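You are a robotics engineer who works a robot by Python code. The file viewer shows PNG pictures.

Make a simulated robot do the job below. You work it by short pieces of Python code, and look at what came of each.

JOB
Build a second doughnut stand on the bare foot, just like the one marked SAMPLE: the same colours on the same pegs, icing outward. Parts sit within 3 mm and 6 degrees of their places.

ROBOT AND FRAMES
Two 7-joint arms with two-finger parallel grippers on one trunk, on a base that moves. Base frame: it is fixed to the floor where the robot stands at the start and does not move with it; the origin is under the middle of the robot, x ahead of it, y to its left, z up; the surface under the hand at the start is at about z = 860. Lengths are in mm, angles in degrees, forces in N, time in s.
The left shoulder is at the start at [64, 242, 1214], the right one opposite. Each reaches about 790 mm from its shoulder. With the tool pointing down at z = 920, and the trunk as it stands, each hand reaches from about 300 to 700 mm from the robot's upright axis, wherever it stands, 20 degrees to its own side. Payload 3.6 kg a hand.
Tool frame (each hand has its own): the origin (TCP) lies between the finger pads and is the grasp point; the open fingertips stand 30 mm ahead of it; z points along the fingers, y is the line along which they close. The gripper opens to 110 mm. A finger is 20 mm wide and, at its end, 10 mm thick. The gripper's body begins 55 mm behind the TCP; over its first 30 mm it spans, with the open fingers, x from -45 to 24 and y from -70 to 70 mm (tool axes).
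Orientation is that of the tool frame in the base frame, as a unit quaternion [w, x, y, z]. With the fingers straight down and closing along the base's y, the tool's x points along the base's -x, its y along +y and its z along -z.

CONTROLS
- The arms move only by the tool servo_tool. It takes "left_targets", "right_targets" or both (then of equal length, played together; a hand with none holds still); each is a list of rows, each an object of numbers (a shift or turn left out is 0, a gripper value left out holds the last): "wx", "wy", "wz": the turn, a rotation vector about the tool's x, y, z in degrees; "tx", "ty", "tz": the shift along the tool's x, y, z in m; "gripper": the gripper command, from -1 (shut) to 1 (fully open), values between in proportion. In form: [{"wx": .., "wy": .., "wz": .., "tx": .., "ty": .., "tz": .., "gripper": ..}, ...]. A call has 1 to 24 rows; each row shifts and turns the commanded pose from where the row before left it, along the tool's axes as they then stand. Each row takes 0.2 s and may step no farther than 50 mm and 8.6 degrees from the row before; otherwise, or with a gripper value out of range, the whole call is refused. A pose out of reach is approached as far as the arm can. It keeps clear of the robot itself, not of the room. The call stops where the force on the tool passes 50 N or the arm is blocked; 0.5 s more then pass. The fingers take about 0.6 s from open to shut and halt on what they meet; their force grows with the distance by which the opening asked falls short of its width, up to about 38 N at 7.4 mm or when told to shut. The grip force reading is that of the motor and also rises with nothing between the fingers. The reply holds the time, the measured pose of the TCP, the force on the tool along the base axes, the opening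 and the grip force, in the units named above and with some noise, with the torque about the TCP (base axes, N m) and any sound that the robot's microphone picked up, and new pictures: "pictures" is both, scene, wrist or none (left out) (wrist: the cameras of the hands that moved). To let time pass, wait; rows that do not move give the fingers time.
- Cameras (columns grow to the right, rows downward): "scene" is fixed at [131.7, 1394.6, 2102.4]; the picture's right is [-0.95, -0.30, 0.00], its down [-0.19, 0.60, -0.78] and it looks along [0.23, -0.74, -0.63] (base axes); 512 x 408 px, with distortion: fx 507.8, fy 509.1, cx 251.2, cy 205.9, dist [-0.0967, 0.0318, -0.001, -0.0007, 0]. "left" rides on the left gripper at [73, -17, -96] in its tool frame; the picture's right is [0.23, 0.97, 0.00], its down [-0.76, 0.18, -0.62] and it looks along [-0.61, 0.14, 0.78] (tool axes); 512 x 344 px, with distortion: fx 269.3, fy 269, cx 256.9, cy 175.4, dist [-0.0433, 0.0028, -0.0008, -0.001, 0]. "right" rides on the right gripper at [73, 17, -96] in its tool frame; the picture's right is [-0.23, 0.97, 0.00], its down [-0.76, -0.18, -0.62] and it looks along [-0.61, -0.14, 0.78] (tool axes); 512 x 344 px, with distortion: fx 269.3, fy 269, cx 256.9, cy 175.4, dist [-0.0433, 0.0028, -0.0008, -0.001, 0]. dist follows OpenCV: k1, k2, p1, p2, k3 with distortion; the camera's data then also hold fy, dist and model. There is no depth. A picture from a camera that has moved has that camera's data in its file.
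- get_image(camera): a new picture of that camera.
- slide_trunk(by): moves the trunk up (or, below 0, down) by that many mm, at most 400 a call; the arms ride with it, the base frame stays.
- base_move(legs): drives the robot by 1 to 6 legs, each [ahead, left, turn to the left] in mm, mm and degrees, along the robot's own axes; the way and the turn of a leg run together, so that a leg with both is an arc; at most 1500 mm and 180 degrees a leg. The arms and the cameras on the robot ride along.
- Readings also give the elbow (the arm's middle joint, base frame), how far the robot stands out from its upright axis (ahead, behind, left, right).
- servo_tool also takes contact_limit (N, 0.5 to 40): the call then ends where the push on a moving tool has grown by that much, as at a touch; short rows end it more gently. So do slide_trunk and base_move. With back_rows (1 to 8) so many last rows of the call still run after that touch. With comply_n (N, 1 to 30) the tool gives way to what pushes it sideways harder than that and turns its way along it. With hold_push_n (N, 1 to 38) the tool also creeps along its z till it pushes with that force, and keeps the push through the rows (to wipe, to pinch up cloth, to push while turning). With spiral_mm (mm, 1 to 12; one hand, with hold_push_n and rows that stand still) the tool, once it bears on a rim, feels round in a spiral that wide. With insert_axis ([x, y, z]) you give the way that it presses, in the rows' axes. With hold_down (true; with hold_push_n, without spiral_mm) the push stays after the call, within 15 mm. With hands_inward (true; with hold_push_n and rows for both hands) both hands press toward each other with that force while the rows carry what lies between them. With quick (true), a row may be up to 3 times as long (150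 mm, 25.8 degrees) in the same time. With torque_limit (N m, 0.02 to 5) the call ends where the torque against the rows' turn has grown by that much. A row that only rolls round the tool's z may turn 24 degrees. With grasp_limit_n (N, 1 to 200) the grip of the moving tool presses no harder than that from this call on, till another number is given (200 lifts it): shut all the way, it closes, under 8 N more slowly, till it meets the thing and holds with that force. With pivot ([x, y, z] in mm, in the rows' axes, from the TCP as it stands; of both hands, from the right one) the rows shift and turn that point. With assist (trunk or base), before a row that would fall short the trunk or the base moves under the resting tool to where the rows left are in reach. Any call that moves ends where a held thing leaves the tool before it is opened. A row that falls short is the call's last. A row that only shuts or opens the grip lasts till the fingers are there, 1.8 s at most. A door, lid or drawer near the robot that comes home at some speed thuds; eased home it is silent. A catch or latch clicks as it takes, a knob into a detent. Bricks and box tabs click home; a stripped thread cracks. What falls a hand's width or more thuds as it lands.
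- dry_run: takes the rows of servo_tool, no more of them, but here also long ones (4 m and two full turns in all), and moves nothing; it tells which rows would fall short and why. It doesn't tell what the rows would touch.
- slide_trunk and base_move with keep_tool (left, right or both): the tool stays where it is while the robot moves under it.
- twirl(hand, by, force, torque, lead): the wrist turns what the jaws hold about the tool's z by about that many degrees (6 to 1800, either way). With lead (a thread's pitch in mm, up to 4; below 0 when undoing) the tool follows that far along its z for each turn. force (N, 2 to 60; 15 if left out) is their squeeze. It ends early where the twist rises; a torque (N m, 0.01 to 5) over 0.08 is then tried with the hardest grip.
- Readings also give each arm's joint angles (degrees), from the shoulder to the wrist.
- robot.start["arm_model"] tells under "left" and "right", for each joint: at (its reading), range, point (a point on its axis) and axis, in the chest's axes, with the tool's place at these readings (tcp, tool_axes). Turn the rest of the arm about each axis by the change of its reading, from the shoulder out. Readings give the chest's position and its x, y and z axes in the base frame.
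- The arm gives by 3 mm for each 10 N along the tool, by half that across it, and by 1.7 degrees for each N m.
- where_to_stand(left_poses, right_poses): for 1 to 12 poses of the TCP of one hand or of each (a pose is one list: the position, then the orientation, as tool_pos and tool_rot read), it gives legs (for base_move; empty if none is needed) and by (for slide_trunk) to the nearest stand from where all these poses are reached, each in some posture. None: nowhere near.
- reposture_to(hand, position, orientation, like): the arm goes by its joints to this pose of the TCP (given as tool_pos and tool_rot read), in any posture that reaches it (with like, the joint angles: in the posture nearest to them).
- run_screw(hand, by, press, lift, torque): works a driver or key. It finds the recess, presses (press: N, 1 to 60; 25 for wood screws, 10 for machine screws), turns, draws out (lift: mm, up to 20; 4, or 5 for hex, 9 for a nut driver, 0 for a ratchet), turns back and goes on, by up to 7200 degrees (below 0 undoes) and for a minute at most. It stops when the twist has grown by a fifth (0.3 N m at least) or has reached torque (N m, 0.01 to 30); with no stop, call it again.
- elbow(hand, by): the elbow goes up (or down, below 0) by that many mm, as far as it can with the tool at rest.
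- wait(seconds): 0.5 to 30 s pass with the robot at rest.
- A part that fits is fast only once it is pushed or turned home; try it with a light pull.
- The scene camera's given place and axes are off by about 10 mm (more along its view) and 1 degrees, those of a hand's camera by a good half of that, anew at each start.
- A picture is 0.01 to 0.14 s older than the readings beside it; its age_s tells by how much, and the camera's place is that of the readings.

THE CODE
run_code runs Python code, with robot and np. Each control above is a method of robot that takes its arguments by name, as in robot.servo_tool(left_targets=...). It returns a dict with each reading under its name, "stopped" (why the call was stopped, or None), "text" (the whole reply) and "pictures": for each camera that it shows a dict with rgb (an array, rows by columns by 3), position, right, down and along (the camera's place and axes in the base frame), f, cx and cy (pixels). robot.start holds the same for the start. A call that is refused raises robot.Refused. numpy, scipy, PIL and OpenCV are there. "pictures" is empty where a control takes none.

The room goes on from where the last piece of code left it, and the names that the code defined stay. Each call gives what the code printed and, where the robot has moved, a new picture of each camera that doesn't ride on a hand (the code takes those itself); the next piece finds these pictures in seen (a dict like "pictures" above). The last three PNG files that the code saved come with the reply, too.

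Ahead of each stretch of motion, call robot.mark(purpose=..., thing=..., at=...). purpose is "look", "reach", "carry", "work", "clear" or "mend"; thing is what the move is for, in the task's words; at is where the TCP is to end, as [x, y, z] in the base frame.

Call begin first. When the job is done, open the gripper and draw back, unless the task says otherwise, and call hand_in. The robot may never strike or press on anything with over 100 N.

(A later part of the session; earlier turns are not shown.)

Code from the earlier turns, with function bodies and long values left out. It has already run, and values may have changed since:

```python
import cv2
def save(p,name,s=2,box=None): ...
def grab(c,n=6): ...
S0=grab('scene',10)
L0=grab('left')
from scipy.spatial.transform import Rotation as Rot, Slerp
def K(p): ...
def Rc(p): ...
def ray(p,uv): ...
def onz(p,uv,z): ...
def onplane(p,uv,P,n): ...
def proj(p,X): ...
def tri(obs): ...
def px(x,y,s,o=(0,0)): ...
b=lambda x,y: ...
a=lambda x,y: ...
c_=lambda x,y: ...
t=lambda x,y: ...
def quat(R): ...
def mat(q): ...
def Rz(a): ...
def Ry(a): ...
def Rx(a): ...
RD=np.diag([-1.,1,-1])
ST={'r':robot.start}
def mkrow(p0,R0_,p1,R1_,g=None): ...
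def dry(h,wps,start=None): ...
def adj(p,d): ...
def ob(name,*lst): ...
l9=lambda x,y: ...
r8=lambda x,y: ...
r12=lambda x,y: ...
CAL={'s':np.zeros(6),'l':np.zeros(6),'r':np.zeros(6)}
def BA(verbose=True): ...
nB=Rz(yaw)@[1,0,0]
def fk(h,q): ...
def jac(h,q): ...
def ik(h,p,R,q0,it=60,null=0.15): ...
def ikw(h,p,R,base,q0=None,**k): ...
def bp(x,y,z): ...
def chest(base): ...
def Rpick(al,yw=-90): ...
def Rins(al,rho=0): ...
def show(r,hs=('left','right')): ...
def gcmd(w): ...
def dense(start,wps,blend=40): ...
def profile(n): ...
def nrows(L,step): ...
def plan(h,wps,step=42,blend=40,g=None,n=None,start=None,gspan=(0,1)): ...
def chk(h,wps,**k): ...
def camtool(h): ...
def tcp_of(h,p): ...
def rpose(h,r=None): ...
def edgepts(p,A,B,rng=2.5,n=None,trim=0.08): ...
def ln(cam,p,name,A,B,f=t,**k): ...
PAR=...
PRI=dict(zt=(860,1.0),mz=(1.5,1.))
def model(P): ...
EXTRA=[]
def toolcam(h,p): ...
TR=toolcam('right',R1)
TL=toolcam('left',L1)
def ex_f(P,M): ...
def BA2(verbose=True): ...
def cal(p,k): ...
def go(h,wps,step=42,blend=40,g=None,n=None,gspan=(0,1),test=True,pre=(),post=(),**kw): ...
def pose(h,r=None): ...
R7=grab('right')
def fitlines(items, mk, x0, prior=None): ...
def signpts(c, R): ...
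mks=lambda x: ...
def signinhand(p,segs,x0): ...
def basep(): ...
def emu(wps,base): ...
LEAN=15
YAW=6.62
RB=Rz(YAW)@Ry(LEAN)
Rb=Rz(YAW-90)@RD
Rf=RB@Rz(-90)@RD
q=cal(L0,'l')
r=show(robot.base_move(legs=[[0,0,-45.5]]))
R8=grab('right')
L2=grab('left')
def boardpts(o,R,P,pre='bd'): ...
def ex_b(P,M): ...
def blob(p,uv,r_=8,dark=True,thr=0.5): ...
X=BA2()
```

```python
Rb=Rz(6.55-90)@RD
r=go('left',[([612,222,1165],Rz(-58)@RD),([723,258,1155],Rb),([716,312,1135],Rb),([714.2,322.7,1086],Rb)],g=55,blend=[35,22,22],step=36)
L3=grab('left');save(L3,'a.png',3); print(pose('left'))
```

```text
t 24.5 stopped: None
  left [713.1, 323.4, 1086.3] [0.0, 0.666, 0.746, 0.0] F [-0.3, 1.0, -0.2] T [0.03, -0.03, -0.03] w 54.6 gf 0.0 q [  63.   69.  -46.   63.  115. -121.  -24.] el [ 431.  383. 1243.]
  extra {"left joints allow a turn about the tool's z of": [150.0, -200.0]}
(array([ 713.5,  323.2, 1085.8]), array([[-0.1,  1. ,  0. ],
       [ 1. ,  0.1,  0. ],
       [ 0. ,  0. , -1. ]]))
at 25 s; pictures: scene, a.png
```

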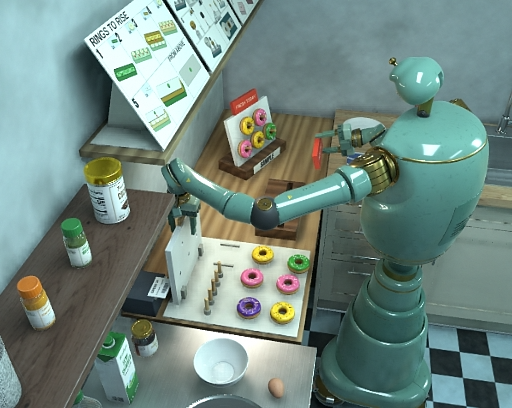

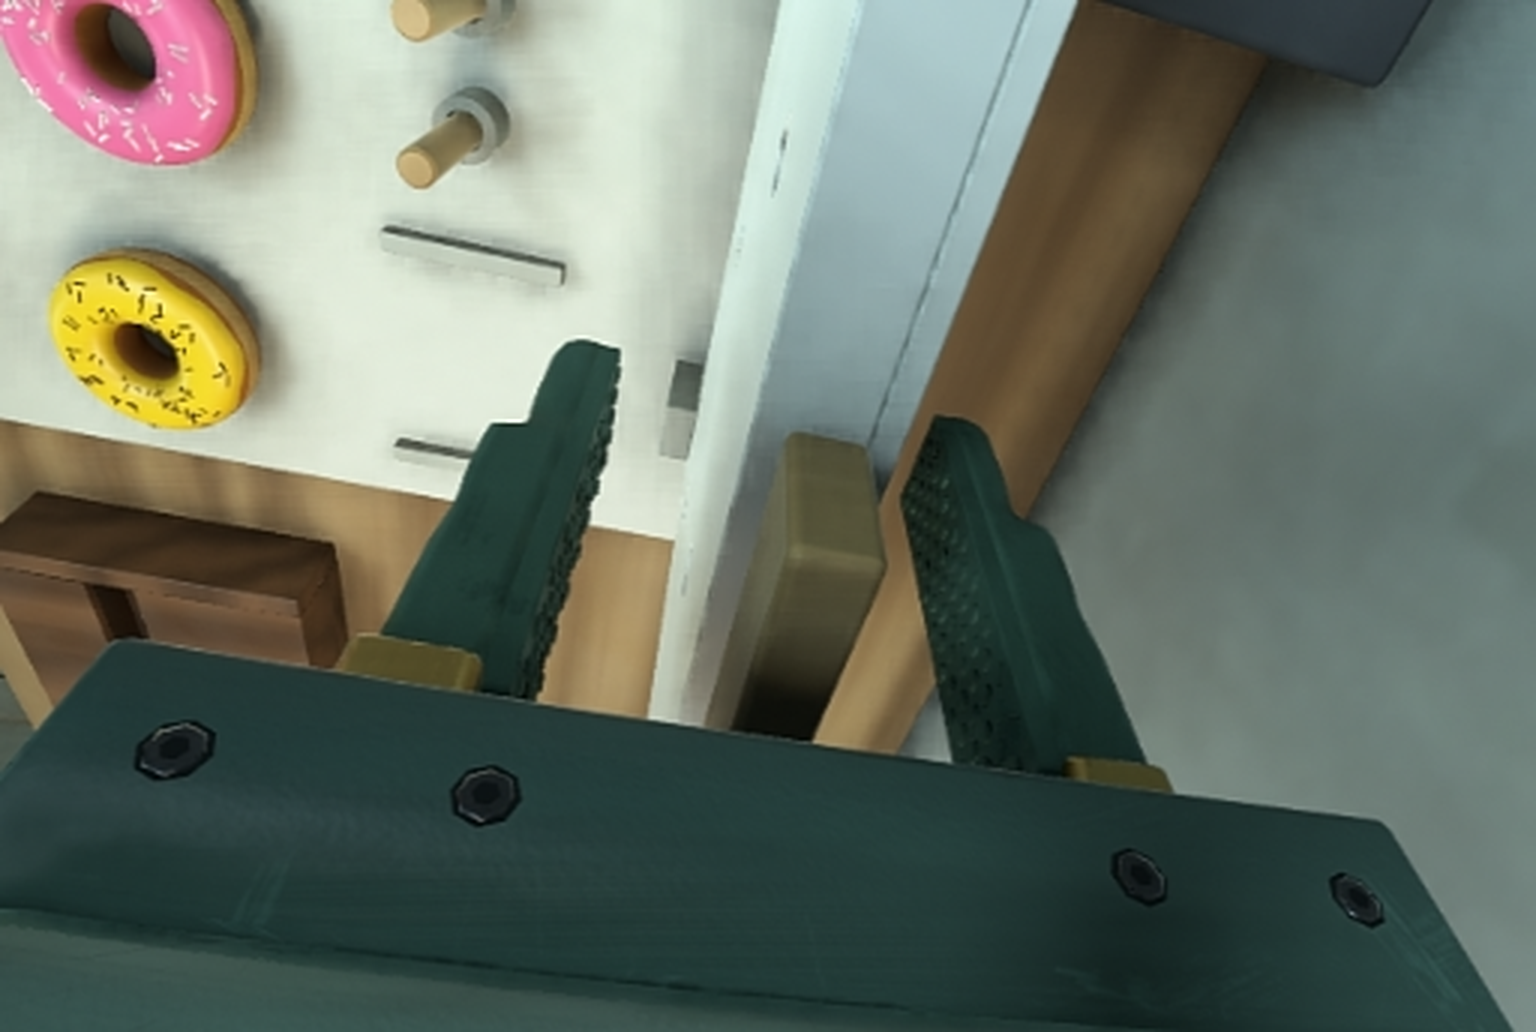

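```python
for n,A,B in [('bdTR-bdTL',(864,4),(760,420)),('bdTRb-bdTLb',(1079,4),(900,452)),('bdBR-bdBL',(781,4),(710,320)),('bdBR-bdTR',(673,543),(648,716)),('matFR-matBR',(4,421),(440,502)),('matFR-matBR',(598,530),(670,542)),('fFL0-fBL0',(37,492),(336,543)),('bdtBL-bdtBLb',(790,432),(866,446))]: ln('l',L3,n,A,B)
ob('peg0',('l',L3,t(417,168)));ob('peg1',('l',L3,t(411,19)))
X=BA2()
q=cal(L3,'l'); c,C=camtool('left'); TLc=adj(TL,CAL['l'])
def truetcp(h,p):
    q=cal(p,h[0]); T_=adj(TL if h=='left' else TR,CAL[h[0]]); R=Rc(q)@Rc(T_).T; return q['position']-R@T_['position'],R
tp,tR=truetcp('left',L3)
for k in ['bdTL','bdTLb','bdTR','bdTRb','bdBL','bdBR']: print(k,tR.T@(X[k]-tp))
```

```text
s [-7.21 -4.78  3.55  0.47 -0.56  0.03] +- [3.85 3.4  3.19 0.11 0.12 0.1 ]
l [ 0.99 -2.23 -0.66 -0.07 -0.22 -0.08] +- [0.23 0.37 0.59 0.08 0.07 0.06]
r [-3.14  2.   -4.53 -0.46  0.22  0.41] +- [0.26 0.35 0.58 0.08 0.08 0.06]
nuis [[-0.38  0.43 -0.53 -0.06 -0.06  0.  ]
 [-0.47  0.07  0.09 -0.   -0.03 -0.02]
 [ 0.28 -0.3   0.38  0.03  0.01  0.06]
 [-0.04 -0.37  0.48  0.05 -0.04 -0.03]
 [-0.06 -0.16 -0.56 -0.05  0.03 -0.03]
 [ 0.21 -0.02 -0.21  0.    0.   -0.04]
 [-0.1   0.11 -0.91 -0.01 -0.02 -0.01]
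 [ 0.67  0.15 -0.4   0.    0.08  0.03]]
fx 489.34(0.39), fy -94.29(0.50), fyaw 6.57(0.07), ffront -59.10(0.16), fback 90.35(0.18), fhl 151.53(0.29), ftop 903.64(0.57), shw 11.30(0.07), shl 139.75(0.33), zt 859.21(0.61), sx 695.46(0.48), sy -89.06(0.49), syaw 9.34(0.13), shh 27.39(0.12), sl 79.68(0.33), st 16.88(0.28), mx 348.48(0.44), my 90.40(0.40), myaw 6.61(0.07), mw 377.96(0.47), md 417.69(0.69), mz 6.43(0.36), pw 9.51(0.09), po 55.27(0.20), pz 29.62(0.43), bx 714.44(0.57), by 322.46(0.41), byaw 6.43(0.08), blean -0.02(0.09), bh 236.70(0.48), bw 139.58(0.27), bt 17.58(0.14), th 21.65(0.42), tt 9.61(0.77), tw 29.22(0.27), hs 89.89(0.39), h1 97.44(0.74), h2 182.29(0.69)
peg0 [610.3 300.3 929.9]; peg1 [605.4 339.6 930.2]; peg2 [601.5 379.9 929.6]; peg3 [596.8 419.7 929.7]; peg4 [592.3 459.6 930.4]
BAD ['bdBL/s [0.  0.8]', 'bdtBL/l [-0.5 -0.8]', 'fFL-fBL/r 0.14~0.75', 'oBR-oBL/r -0.33~0.18', 'sBR-sBL/r 0.61~0.73', 'fFR-fFL/r -0.36~1.01', 'oBR-oBL/r 0.32~0.07', 'sFR-sBR/s -0.33~0.58', 'sFR0-sBR0/r 0.22~0.70', 'fBR-fBL/l 0.06~0.74', 'bdTR-bdTL/r 0.37~0.30', 'bdTR-bdTL/l 0.14~0.63']
bdTL [138.5  -8.1 -16.4]
bdTLb [138.5   9.5 -16.4]
bdTR [-140.6   -8.5  -16.7]
bdTRb [-140.6    9.1  -16.7]
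bdBL [138.3  -8.2 220.3]
bdBR [-140.9   -8.6  220. ]
at 25 s; pictures: none, as the robot has not moved
```

```python
r=show(robot.servo_tool(left_targets=[{'ty':0.0005,'tx':-0.001,'gripper':gcmd(30)},{'gripper':-1}],grasp_limit_n=38),('left',))
assert 14<r['left_gripper_width']<20
YAW=6.57; slot=np.array([489.3,-94.3,903.6]); RB=Rz(YAW)@Ry(LEAN); Rf=RB@Rz(-90)@RD
robot.mark(purpose='carry',thing='board',at=list(slot+RB@[0,0,190]))
p,R=pose('left')
r=go('left',[(p+[0,0,58],R)],step=20)
L4=grab('left');save(L4,'a.png',2)
```

```text
t 25.2 stopped: None
  left [713.9, 321.8, 1085.7] [0.0, 0.666, 0.746, 0.0] F [0.9, 2.0, 0.8] T [0.01, -0.1, -0.01] w 17.8 gf 37.8 q [  63.   69.  -46.   63.  115. -121.  -24.] el [ 429.  383. 1242.]
  extra {"left joints allow a turn about the tool's z of": [150.0, -200.0]}
t 26.4 stopped: None
  left [713.8, 320.4, 1143.8] [-0.001, 0.665, 0.747, -0.001] F [1.2, -0.3, -5.7] T [-0.06, -0.01, 0.0] w 17.9 gf 37.8 q [  72.   69.  -47.   62.  122. -134.  -16.] el [ 439.  377. 1262.]
  extra {"left joints allow a turn about the tool's z of": [170.0, -190.0]}
at 26 s; pictures: scene, a.png
```

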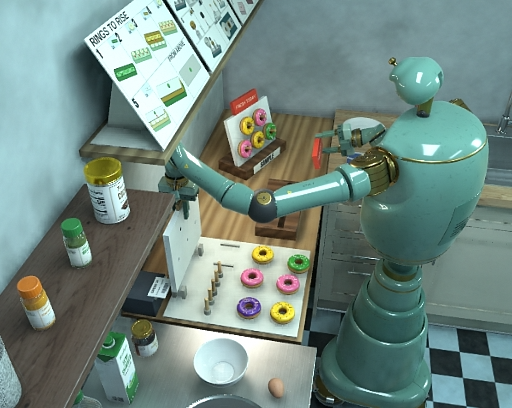

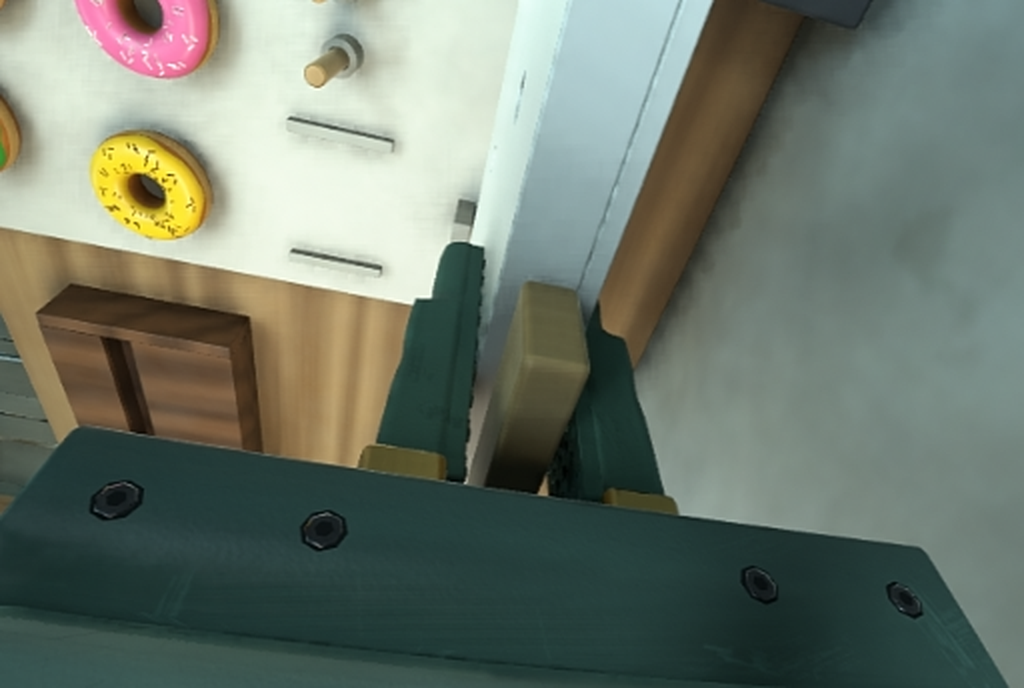

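```python
r=go('left',[([690,125,1152],Rb),(slot+RB@[0,0,236],Rf)],step=36,blend=70)
L5=grab('left');R9=grab('right');S3=grab('scene',10);save(L5,'a.png',3);save(R9,'b.png',3);save(S3,'c.png',8,(220,130,330,250))
```

```text
t 29.8 stopped: None
  left [548.9, -84.0, 1132.7] [-0.084, 0.661, 0.739, -0.096] F [-0.1, -0.2, -5.8] T [0.03, -0.15, 0.02] w 17.9 gf 38.2 q [  85.   33.  -72.   82.  143. -130.   43.] el [ 500.  189. 1260.]
  extra {"left joints allow a turn about the tool's z of": [240.0, -170.0]}
at 30 s; pictures: scene, a.png, b.png, c.png
```

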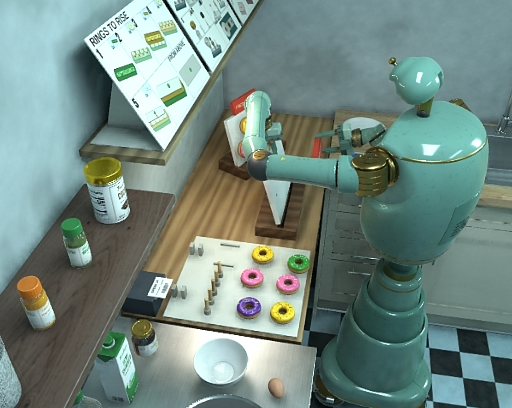

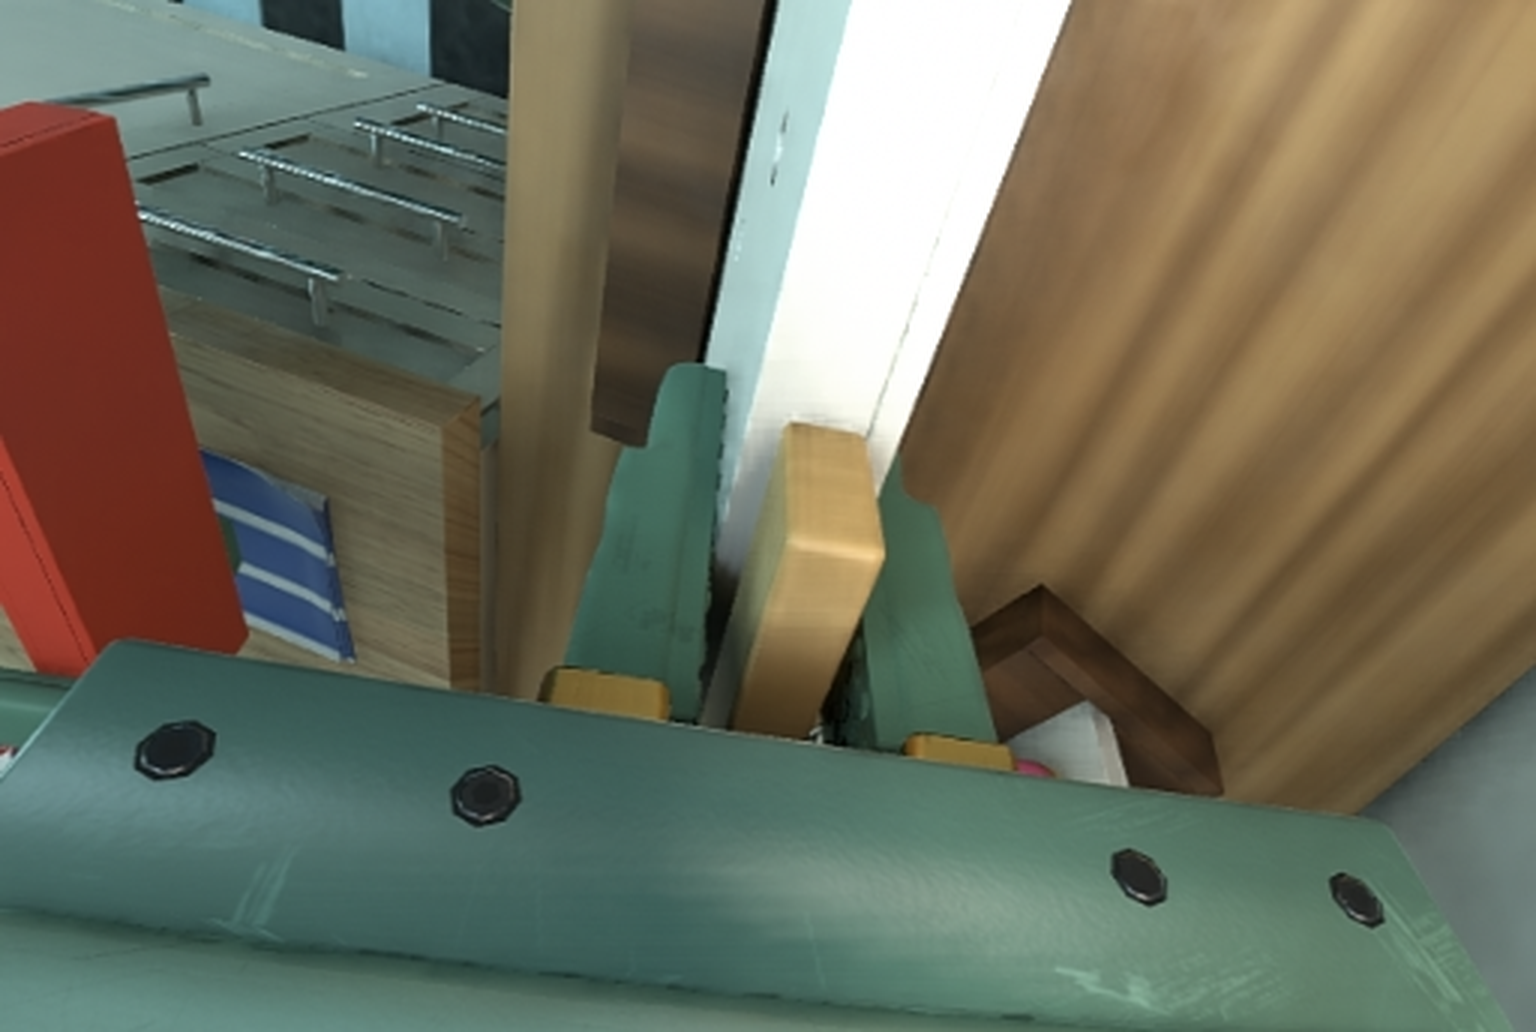

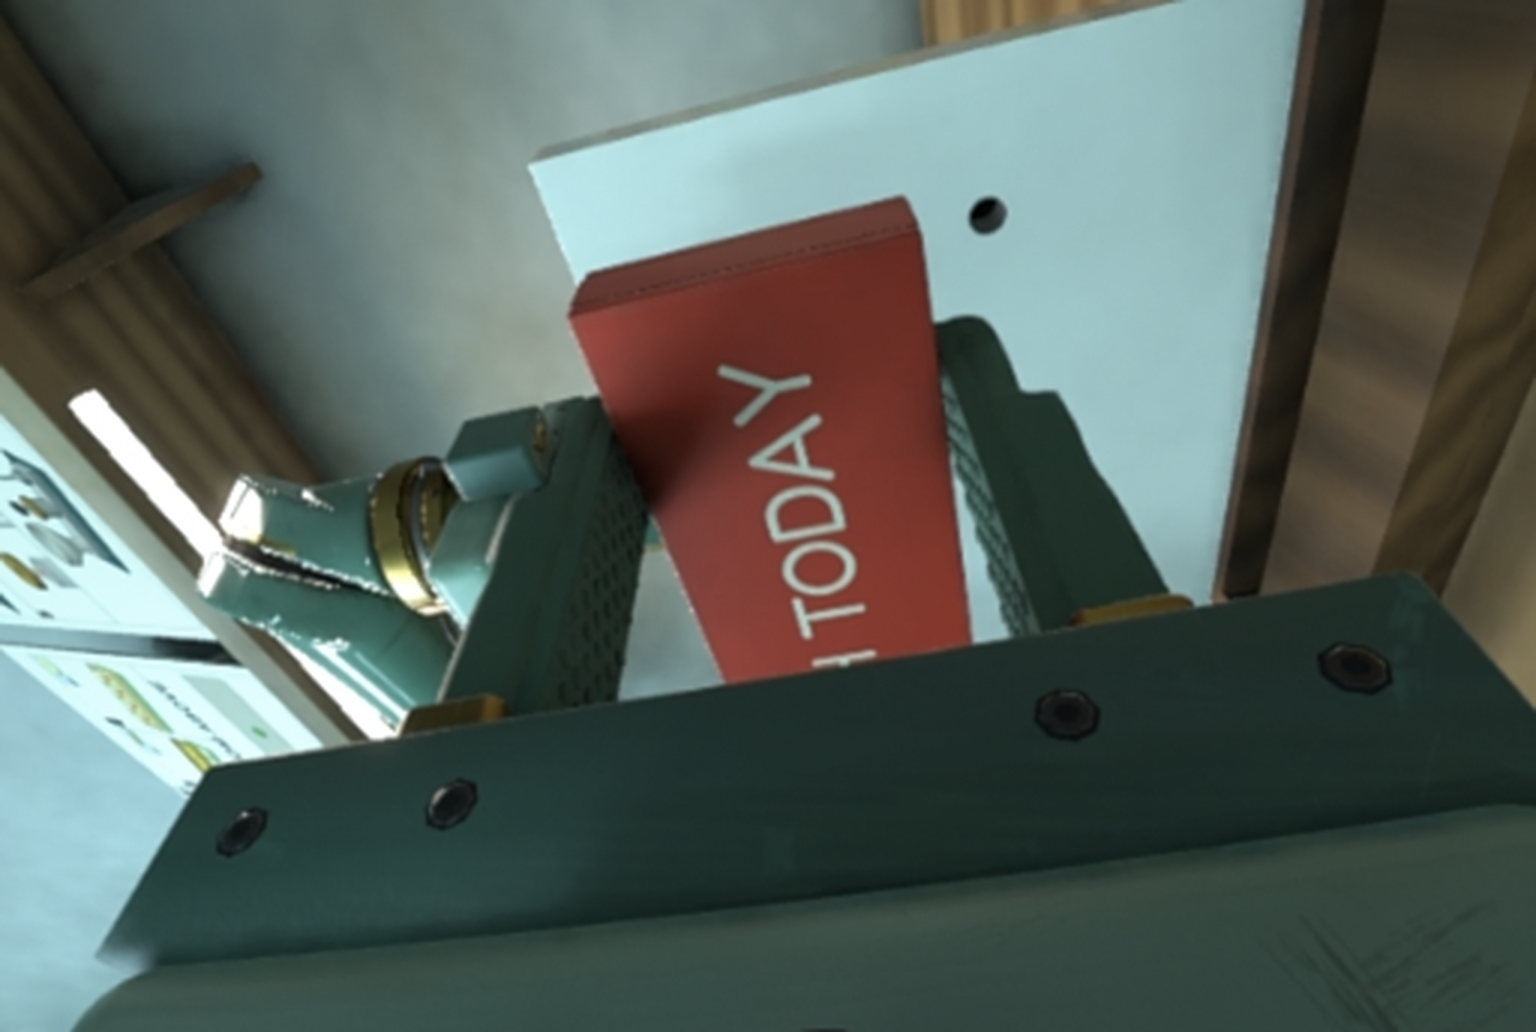

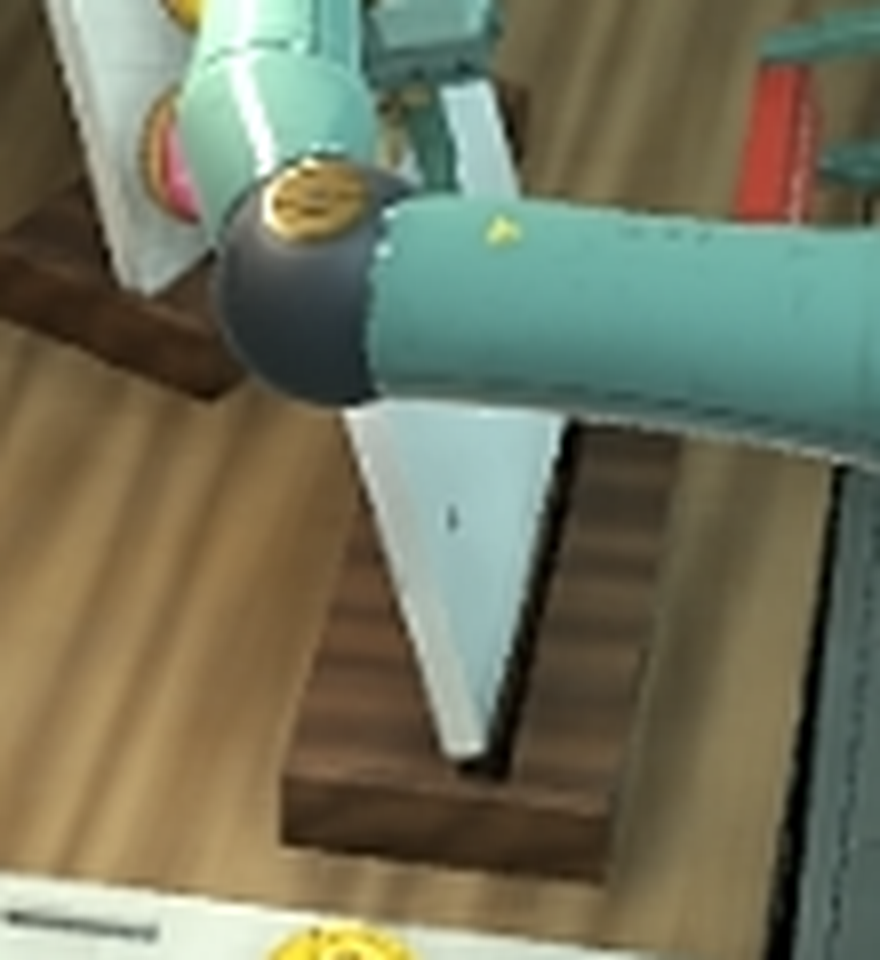

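```python
def slotframe(P): return np.array([P['fx'],P['fy'],P['ftop']]),Rz(P['fyaw'])@Ry(15)
def addboard(pre,x0):
    def ex(P,M):
        o,R=slotframe(P); M.update(boardpts(o+R@[P[pre+k] for k in 'xyz'],R@Rot.from_rotvec([P[pre+k] for k in 'abc'],degrees=True).as_matrix(),P,pre))
    EXTRA.append(ex); PAR.update({pre+k:float(v) for k,v in zip('xyzabc',x0)})
addboard('A',[0,0,16,0,0,0])
s3=lambda x,y:px(x,y,8,(220,130))
for n,A,B in [('ATR-ATL',(855,4),(765,380)),('ATRb-ATLb',(1073,4),(900,440)),('ABR-ABL',(778,4),(704,358)),('fFR-fBR',(590,432),(642,447)),('fFR-fFL',(604,280),(591,428))]: ln('l',L5,n,A,B)
ln('l',L5,'oFR-oFL',(766,4),(693,358),rng=1.2)
for n,A,B in [('ABR-ABL',(1306,4),(1213,597)),('ATR-ATL',(528,165),(577,282)),('ABR-ATR',(532,163),(1180,3)),('oFR-oFL',(1384,5),(1257,590)),('oBR-oBL',(1322,5),(1226,590))]: ln('r',R9,n,A,B,rng=1.5)
ob('Alr',('r',R9,blob(R9,t(987,215),10,thr=0.35)[0]))
for n,A,B in [('ABR-ABL',(565,425),(488,752)),('ABLb-ATLb',(345,415),(447,757)),('ABL-ABLb',(445,757),(488,757))]: ln('s',S3,n,A,B,f=s3,rng=1.5)
X=BA2()
tp,tR=truetcp('left',L5)
for k in ['ATL','ATLb','ATR','ATRb','ABL','ABR']: print(k,tR.T@(X[k]-tp))
print(RB.T@(tp-slot),RB.T@(pose('left')[0]-slot))
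```

```text
s [-8.41 -3.91  4.75  0.51 -0.52 -0.01] +- [3.69 3.32 3.02 0.1  0.12 0.1 ]
l [ 0.95 -2.11 -0.92 -0.04 -0.2  -0.1 ] +- [0.23 0.37 0.59 0.08 0.07 0.06]
r [-3.14  2.04 -4.97 -0.49  0.21  0.4 ] +- [0.26 0.35 0.58 0.08 0.07 0.06]
nuis [[ 0.37 -0.4   0.56  0.03  0.02  0.09]
 [-0.32 -0.31  0.84  0.07 -0.04 -0.03]
 [-0.01 -0.31 -0.52 -0.12  0.02 -0.04]
 [-0.71  0.78 -1.27 -0.04 -0.01 -0.  ]
 [ 0.27 -0.06 -0.12 -0.01  0.01 -0.05]
 [-0.09  0.06 -0.83 -0.01 -0.02 -0.  ]
 [ 0.5   0.09 -0.28  0.    0.07  0.02]
 [ 0.84 -0.25 -0.1   0.04  0.04  0.01]]
fx 489.31(0.37), fy -94.54(0.45), fyaw 6.58(0.07), ffront -59.10(0.15), fback 90.38(0.18), fhl 151.64(0.27), ftop 903.91(0.53), shw 11.29(0.06), shl 139.90(0.31), zt 859.50(0.57), sx 695.44(0.47), sy -89.15(0.48), syaw 9.34(0.13), shh 27.39(0.12), sl 79.76(0.33), st 16.90(0.28), mx 348.32(0.43), my 90.27(0.38), myaw 6.62(0.06), mw 377.71(0.47), md 417.26(0.70), mz 6.64(0.35), pw 9.53(0.10), po 55.38(0.22), pz 29.56(0.44), bx 714.51(0.54), by 322.35(0.42), byaw 6.45(0.08), blean -0.01(0.09), bh 235.87(0.44), bw 139.70(0.26), bt 17.68(0.12), th 21.73(0.41), tt 9.74(0.75), tw 29.17(0.28), hs 89.97(0.34), h1 95.78(0.52), h2 181.46(0.67), Ax 1.73(0.26), Ay 5.16(1.00), Az 18.13(0.27), Aa -0.02(0.14), Ab -0.34(0.11), Ac -0.11(0.16)
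peg0 [610.2 300.2 930. ]; peg1 [605.3 339.5 930.2]; peg2 [601.4 379.7 929.6]; peg3 [596.6 419.5 929.7]; peg4 [592.1 459.4 930.4]
BAD ['bdBL/s [-0.1  0.8]', 'bdtBL/l [-0.6 -0.8]', 'fFL-fBL/r 0.12~0.75', 'oBR-oBL/r -0.31~0.18', 'sBR-sBL/r 0.62~0.74', 'fFR-fFL/r -0.37~1.01', 'oBR-oBL/r 0.34~0.07', 'sFR-sBR/s -0.36~0.58', 'sFR0-sBR0/r 0.21~0.70', 'fBR-fBL/l -0.01~0.74', 'bdTR-bdTL/r 0.47~0.30', 'bdTR-bdTL/l 0.12~0.63']
ATL [140.1  -9.1 -16.9]
ATLb [140.2   8.6 -16.9]
ATR [-139.3   -8.5  -16.5]
ATRb [-139.2    9.2  -16.5]
ABL [140.5  -9.5 218.9]
ABR [-138.9   -9.   219.4]
[  0.3   4.5 237.6] [ -0.8   3.7 237.3]
at 30 s; pictures: none, as the robot has not moved
```

```python
def rel(h,ds,g=None,**kw):
    R=pose(h)[1]; rows=[]
    for d in ds:
        if isinstance(d,dict): rows.append(d); continue
        v=R.T@np.array(d,float)/1000; rows.append(dict(tx=float(v[0]),ty=float(v[1]),tz=float(v[2])))
    return show(robot.servo_tool(**{h+'_targets':rows},**kw),(h,))
r=rel('left',[RB@[-1.2,-3.2,-6],RB@[-0.5,-1.4,-6]])
R10=grab('right');S4=grab('scene',10);L6=grab('left');save(S4,'a.png',16,(260,200,305,245));save(R10,'b.png',3)
q=cal(R9,'r'); hh=onplane(q,blob(R10,t(1025,190),10,thr=0.35)[0],slot+RB@[-8.85,0,0],RB[:,0]); print(RB.T@(hh-slot)-[0,-90,95.8])
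print(RB.T@(pose('left')[0]-slot))
```

```text
t 30.6 stopped: None
  left [546.1, -87.9, 1120.9] [-0.09, 0.66, 0.739, -0.097] F [0.4, -0.1, -6.7] T [0.01, -0.15, -0.02] w 17.9 gf 38.5 q [  84.   32.  -72.   81.  141. -129.   42.] el [ 498.  183. 1255.]
  extra {"left joints allow a turn about the tool's z of": [240.0, -170.0]}
[-8.8  0.4  4.9]
[ -1.8  -1.1 223.7]
at 31 s; pictures: scene, a.png, b.png
```

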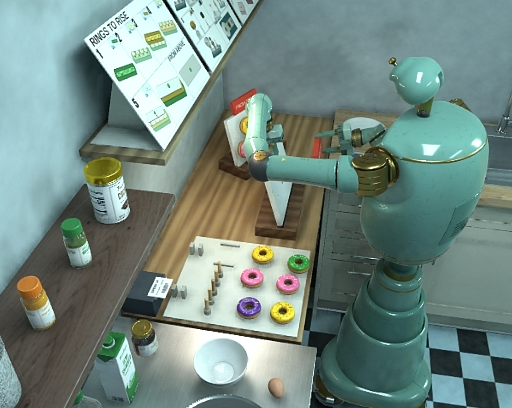

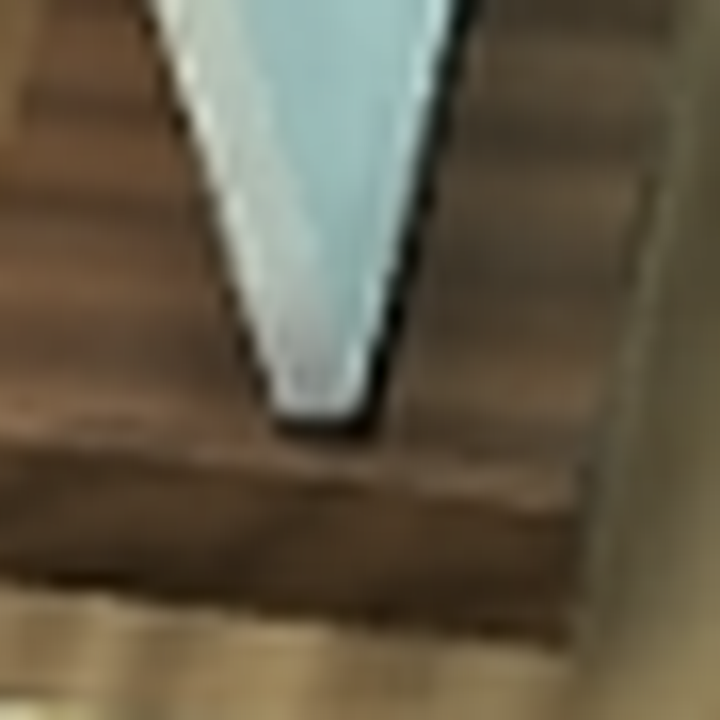

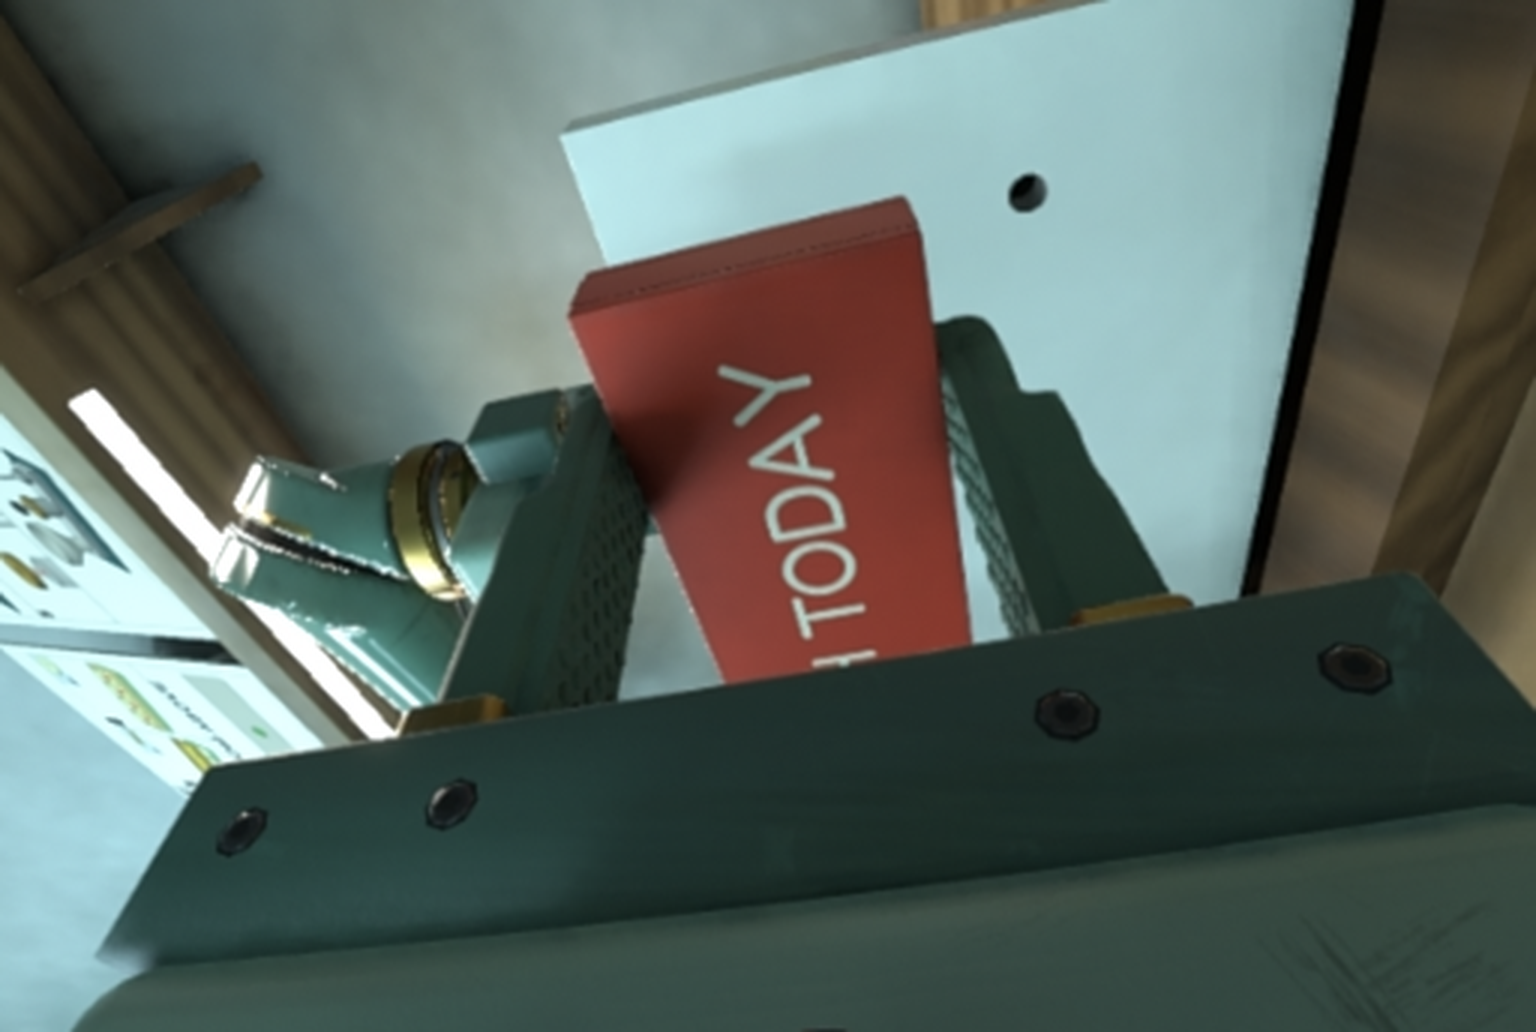

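```python
def brd(h='left'):
    p,R=pose(h); return RB.T@(p-slot)
def frc(h='left'):
    print('  pos',brd(h),'F',RB.T@np.array(ST['r'][h+'_wrist_force']),'T(Ncm)',100*RB.T@np.array(ST['r'][h+'_ft_torque']))
r=rel('left',[RB@[0,0,-4]]*10,contact_limit=8); frc()
R11=grab('right');save(R11,'b.png',2)
```

```text
t 31.8 stopped: stopped in row 4 (left hand): the force on the tool changed by as much as was asked; the commanded pose now lies on the row's line, as far along as the tool got
  left [542.9, -89.4, 1115.4] [-0.088, 0.661, 0.739, -0.096] F [-0.3, 1.8, -4.6] T [0.09, -0.12, -0.06] w 17.9 gf 37.6 q [  83.   32.  -72.   82.  140. -129.   42.] el [ 494.  183. 1252.]
  extra {"left joints allow a turn about the tool's z of": [240.0, -170.0], 'stopped in row 4 (left hand)': "the force on the tool changed by as much as was asked; the commanded pose now lies on the row's line, as far along as the tool got"}
  pos [ -2.8  -2.6 219.4] F [ 1.1  1.8 -4.5] T(Ncm) [  8.9 -13.   -3.8]
at 32 s; pictures: scene, b.png
```

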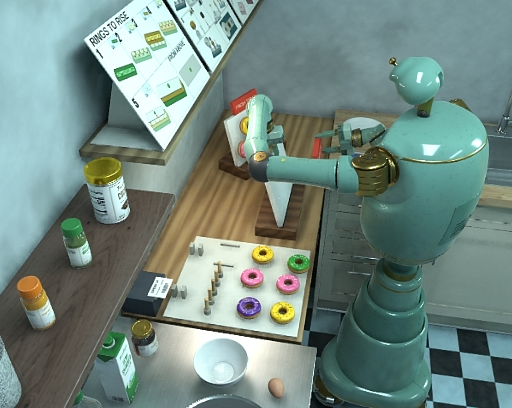

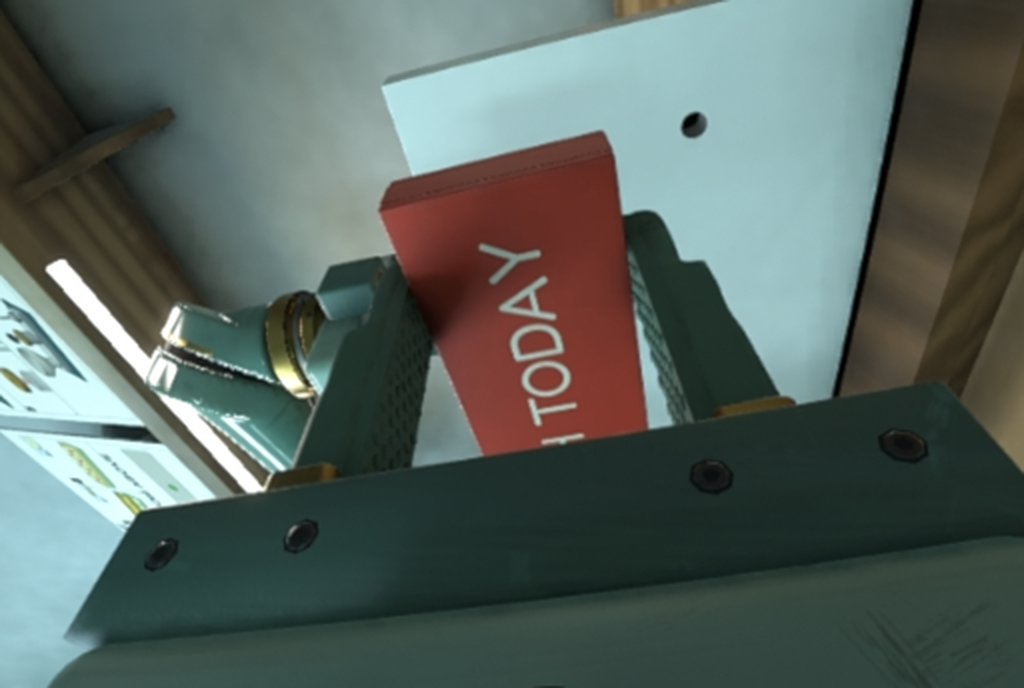

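```python
def holechk(p,uv):
    q=cal(R9,'r'); hh=onplane(q,blob(p,uv,10,thr=0.35)[0],slot+RB@[-8.85,0,0],RB[:,0]); print('board by hole',RB.T@(hh-slot)-[0,-90,95.8])
holechk(R11,px(694,124,2))
S5=grab('scene',10);L7=grab('left');save(S5,'a.png',16,(260,200,305,245));save(L7,'b.png',6,(180,0,330,160))
print(RB.T@(truetcp('left',L7)[0]-slot),RB.T@(rpose('left')[0]-slot))
```

```text
board by hole [-8.9 -0.5  0.5]
[ -2.8  -3.9 220.2] [ -2.8  -1.3 218.5]
at 32 s; pictures: a.png, b.png
```

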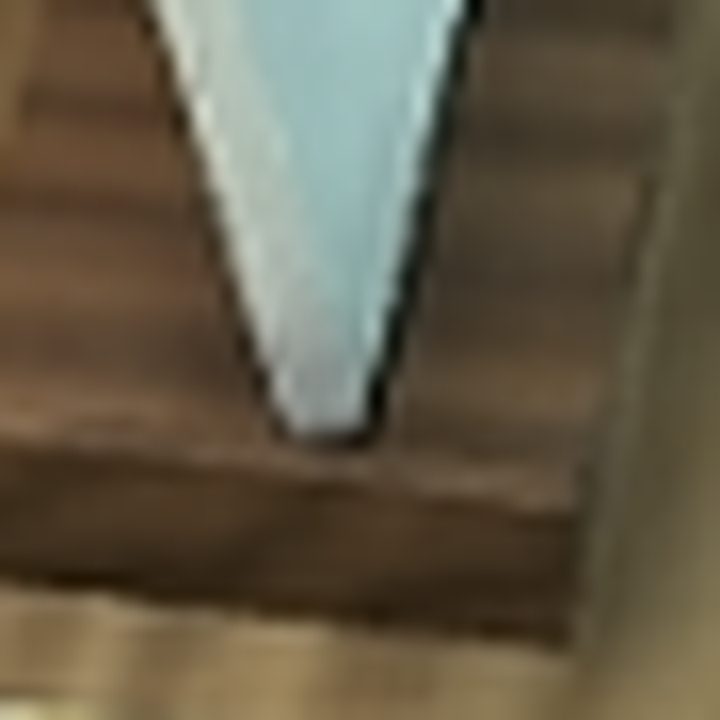

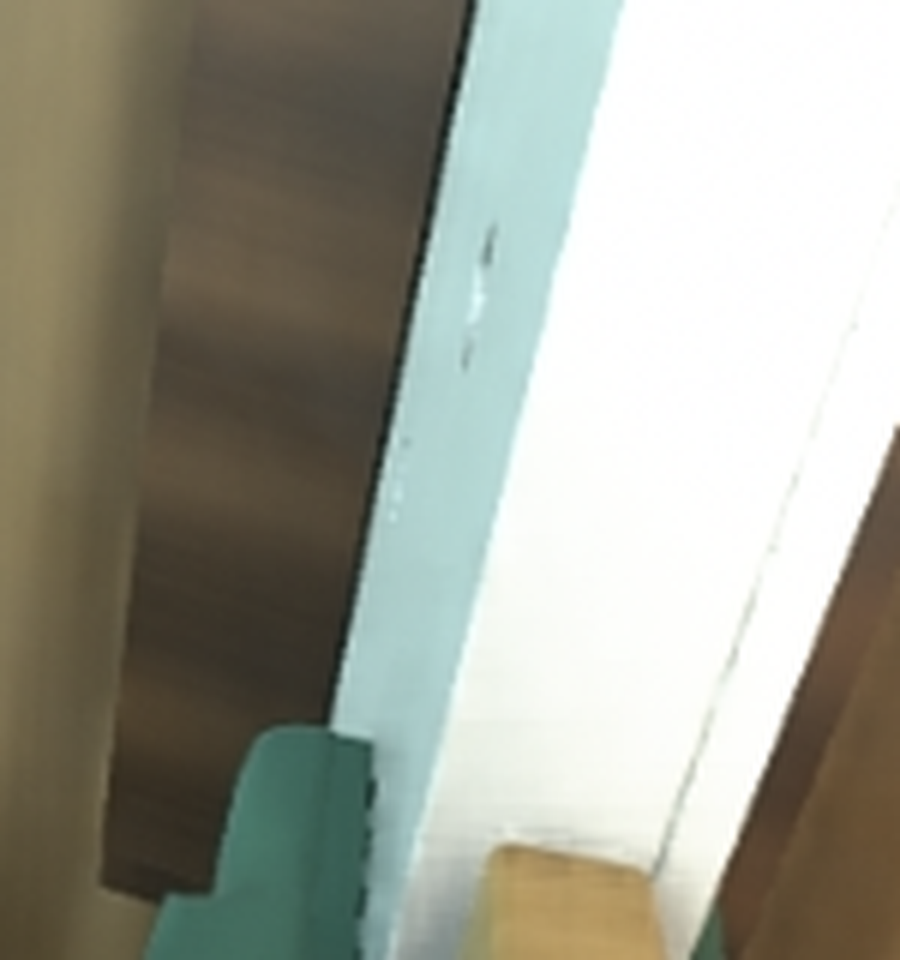

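```python
r=rel('left',[RB@[0.8,2.0,-1]]+[RB@[0,0,-4]]*9,contact_limit=12); frc()
R11=grab('right');save(R11,'b.png',2)
```

```text
t 34.1 stopped: None
  left [535.3, -89.4, 1085.2] [-0.087, 0.66, 0.74, -0.096] F [2.5, -0.6, 5.6] T [0.18, -0.12, -0.02] w 17.9 gf 38.2 q [  79.   33.  -71.   84.  135. -125.   40.] el [ 493.  189. 1232.]
  extra {"left joints allow a turn about the tool's z of": [240.0, -170.0]}
  pos [ -2.   -1.5 187.4] F [ 0.9 -0.9  6. ] T(Ncm) [ 16.5 -14.    2.3]
at 34 s; pictures: scene, b.png
```

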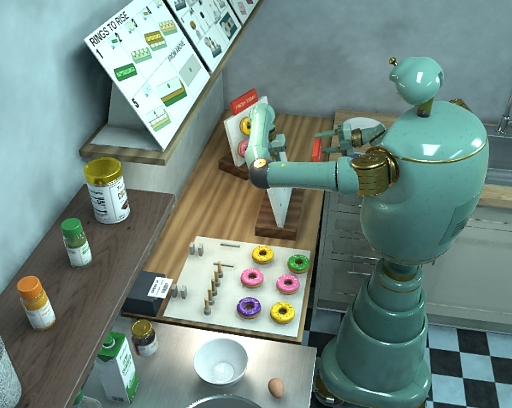

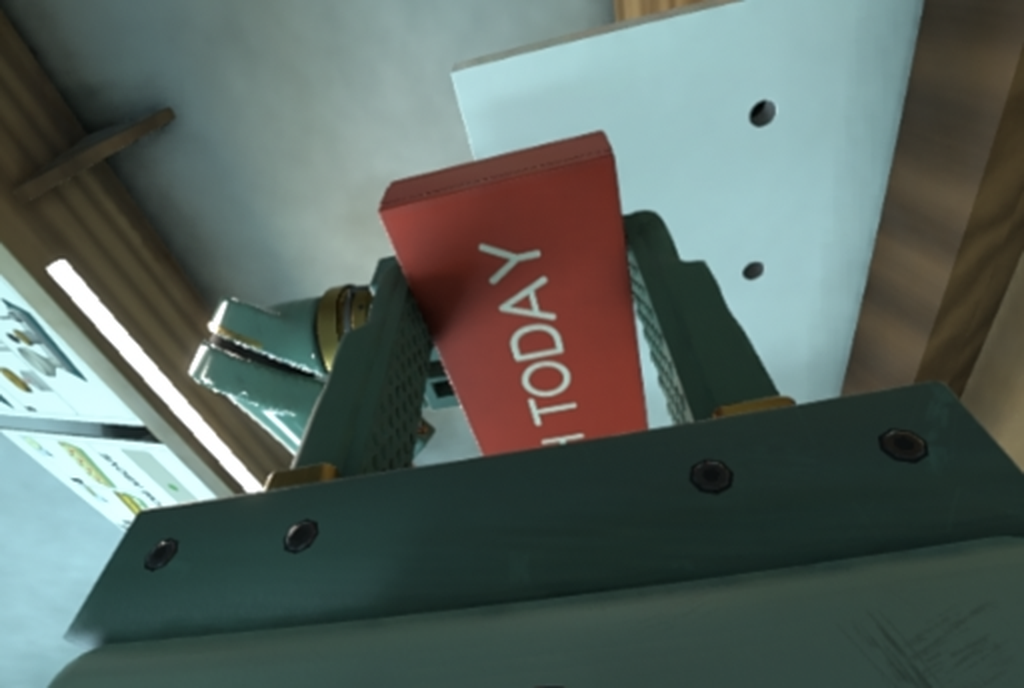

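```python
holechk(R11,px(762,113,2))
robot.mark(purpose='work',thing='board',at=list(slot+RB@[0,0,186]))
r=rel('left',[RB@[0,0,-2]]*3); frc()
R12=grab('right');holechk(R12,px(762,113,2))
```

```text
board by hole [ -8.8   1.1 -32.1]
t 35.2 stopped: None
  left [535.4, -89.4, 1085.2] [-0.087, 0.66, 0.74, -0.096] F [8.2, 0.0, 20.2] T [0.37, -0.01, -0.04] w 17.9 gf 38.0 q [  79.   33.  -71.   84.  135. -125.   40.] el [ 493.  189. 1232.]
  extra {"left joints allow a turn about the tool's z of": [240.0, -170.0]}
  pos [ -2.   -1.5 187.4] F [ 2.6 -0.9 21.6] T(Ncm) [36.4 -5.2  5.6]
board by hole [ -8.8   1.  -31.7]
at 35 s; pictures: scene
```

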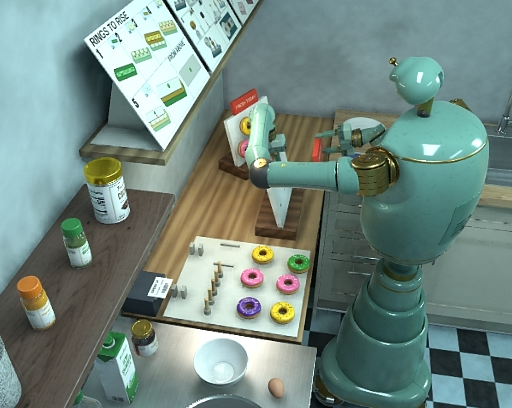

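```python
r=rel('left',[RB@[0,0,4.2]]*3); frc()
R12=grab('right');holechk(R12,px(762,113,2))
```

```text
t 36.5 stopped: None
  left [536.1, -87.6, 1086.8] [-0.083, 0.66, 0.74, -0.1] F [0.4, -0.8, -6.7] T [-0.16, -0.13, 0.01] w 17.9 gf 37.9 q [  79.   33.  -71.   85.  135. -124.   40.] el [ 493.  193. 1231.]
  extra {"left joints allow a turn about the tool's z of": [240.0, -170.0]}
  pos [ -2.    1.1 188.9] F [ 2.  -0.8 -6.4] T(Ncm) [-17.  -11.1  -3.5]
board by hole [ -8.8   2.  -29.8]
at 37 s; pictures: scene
```

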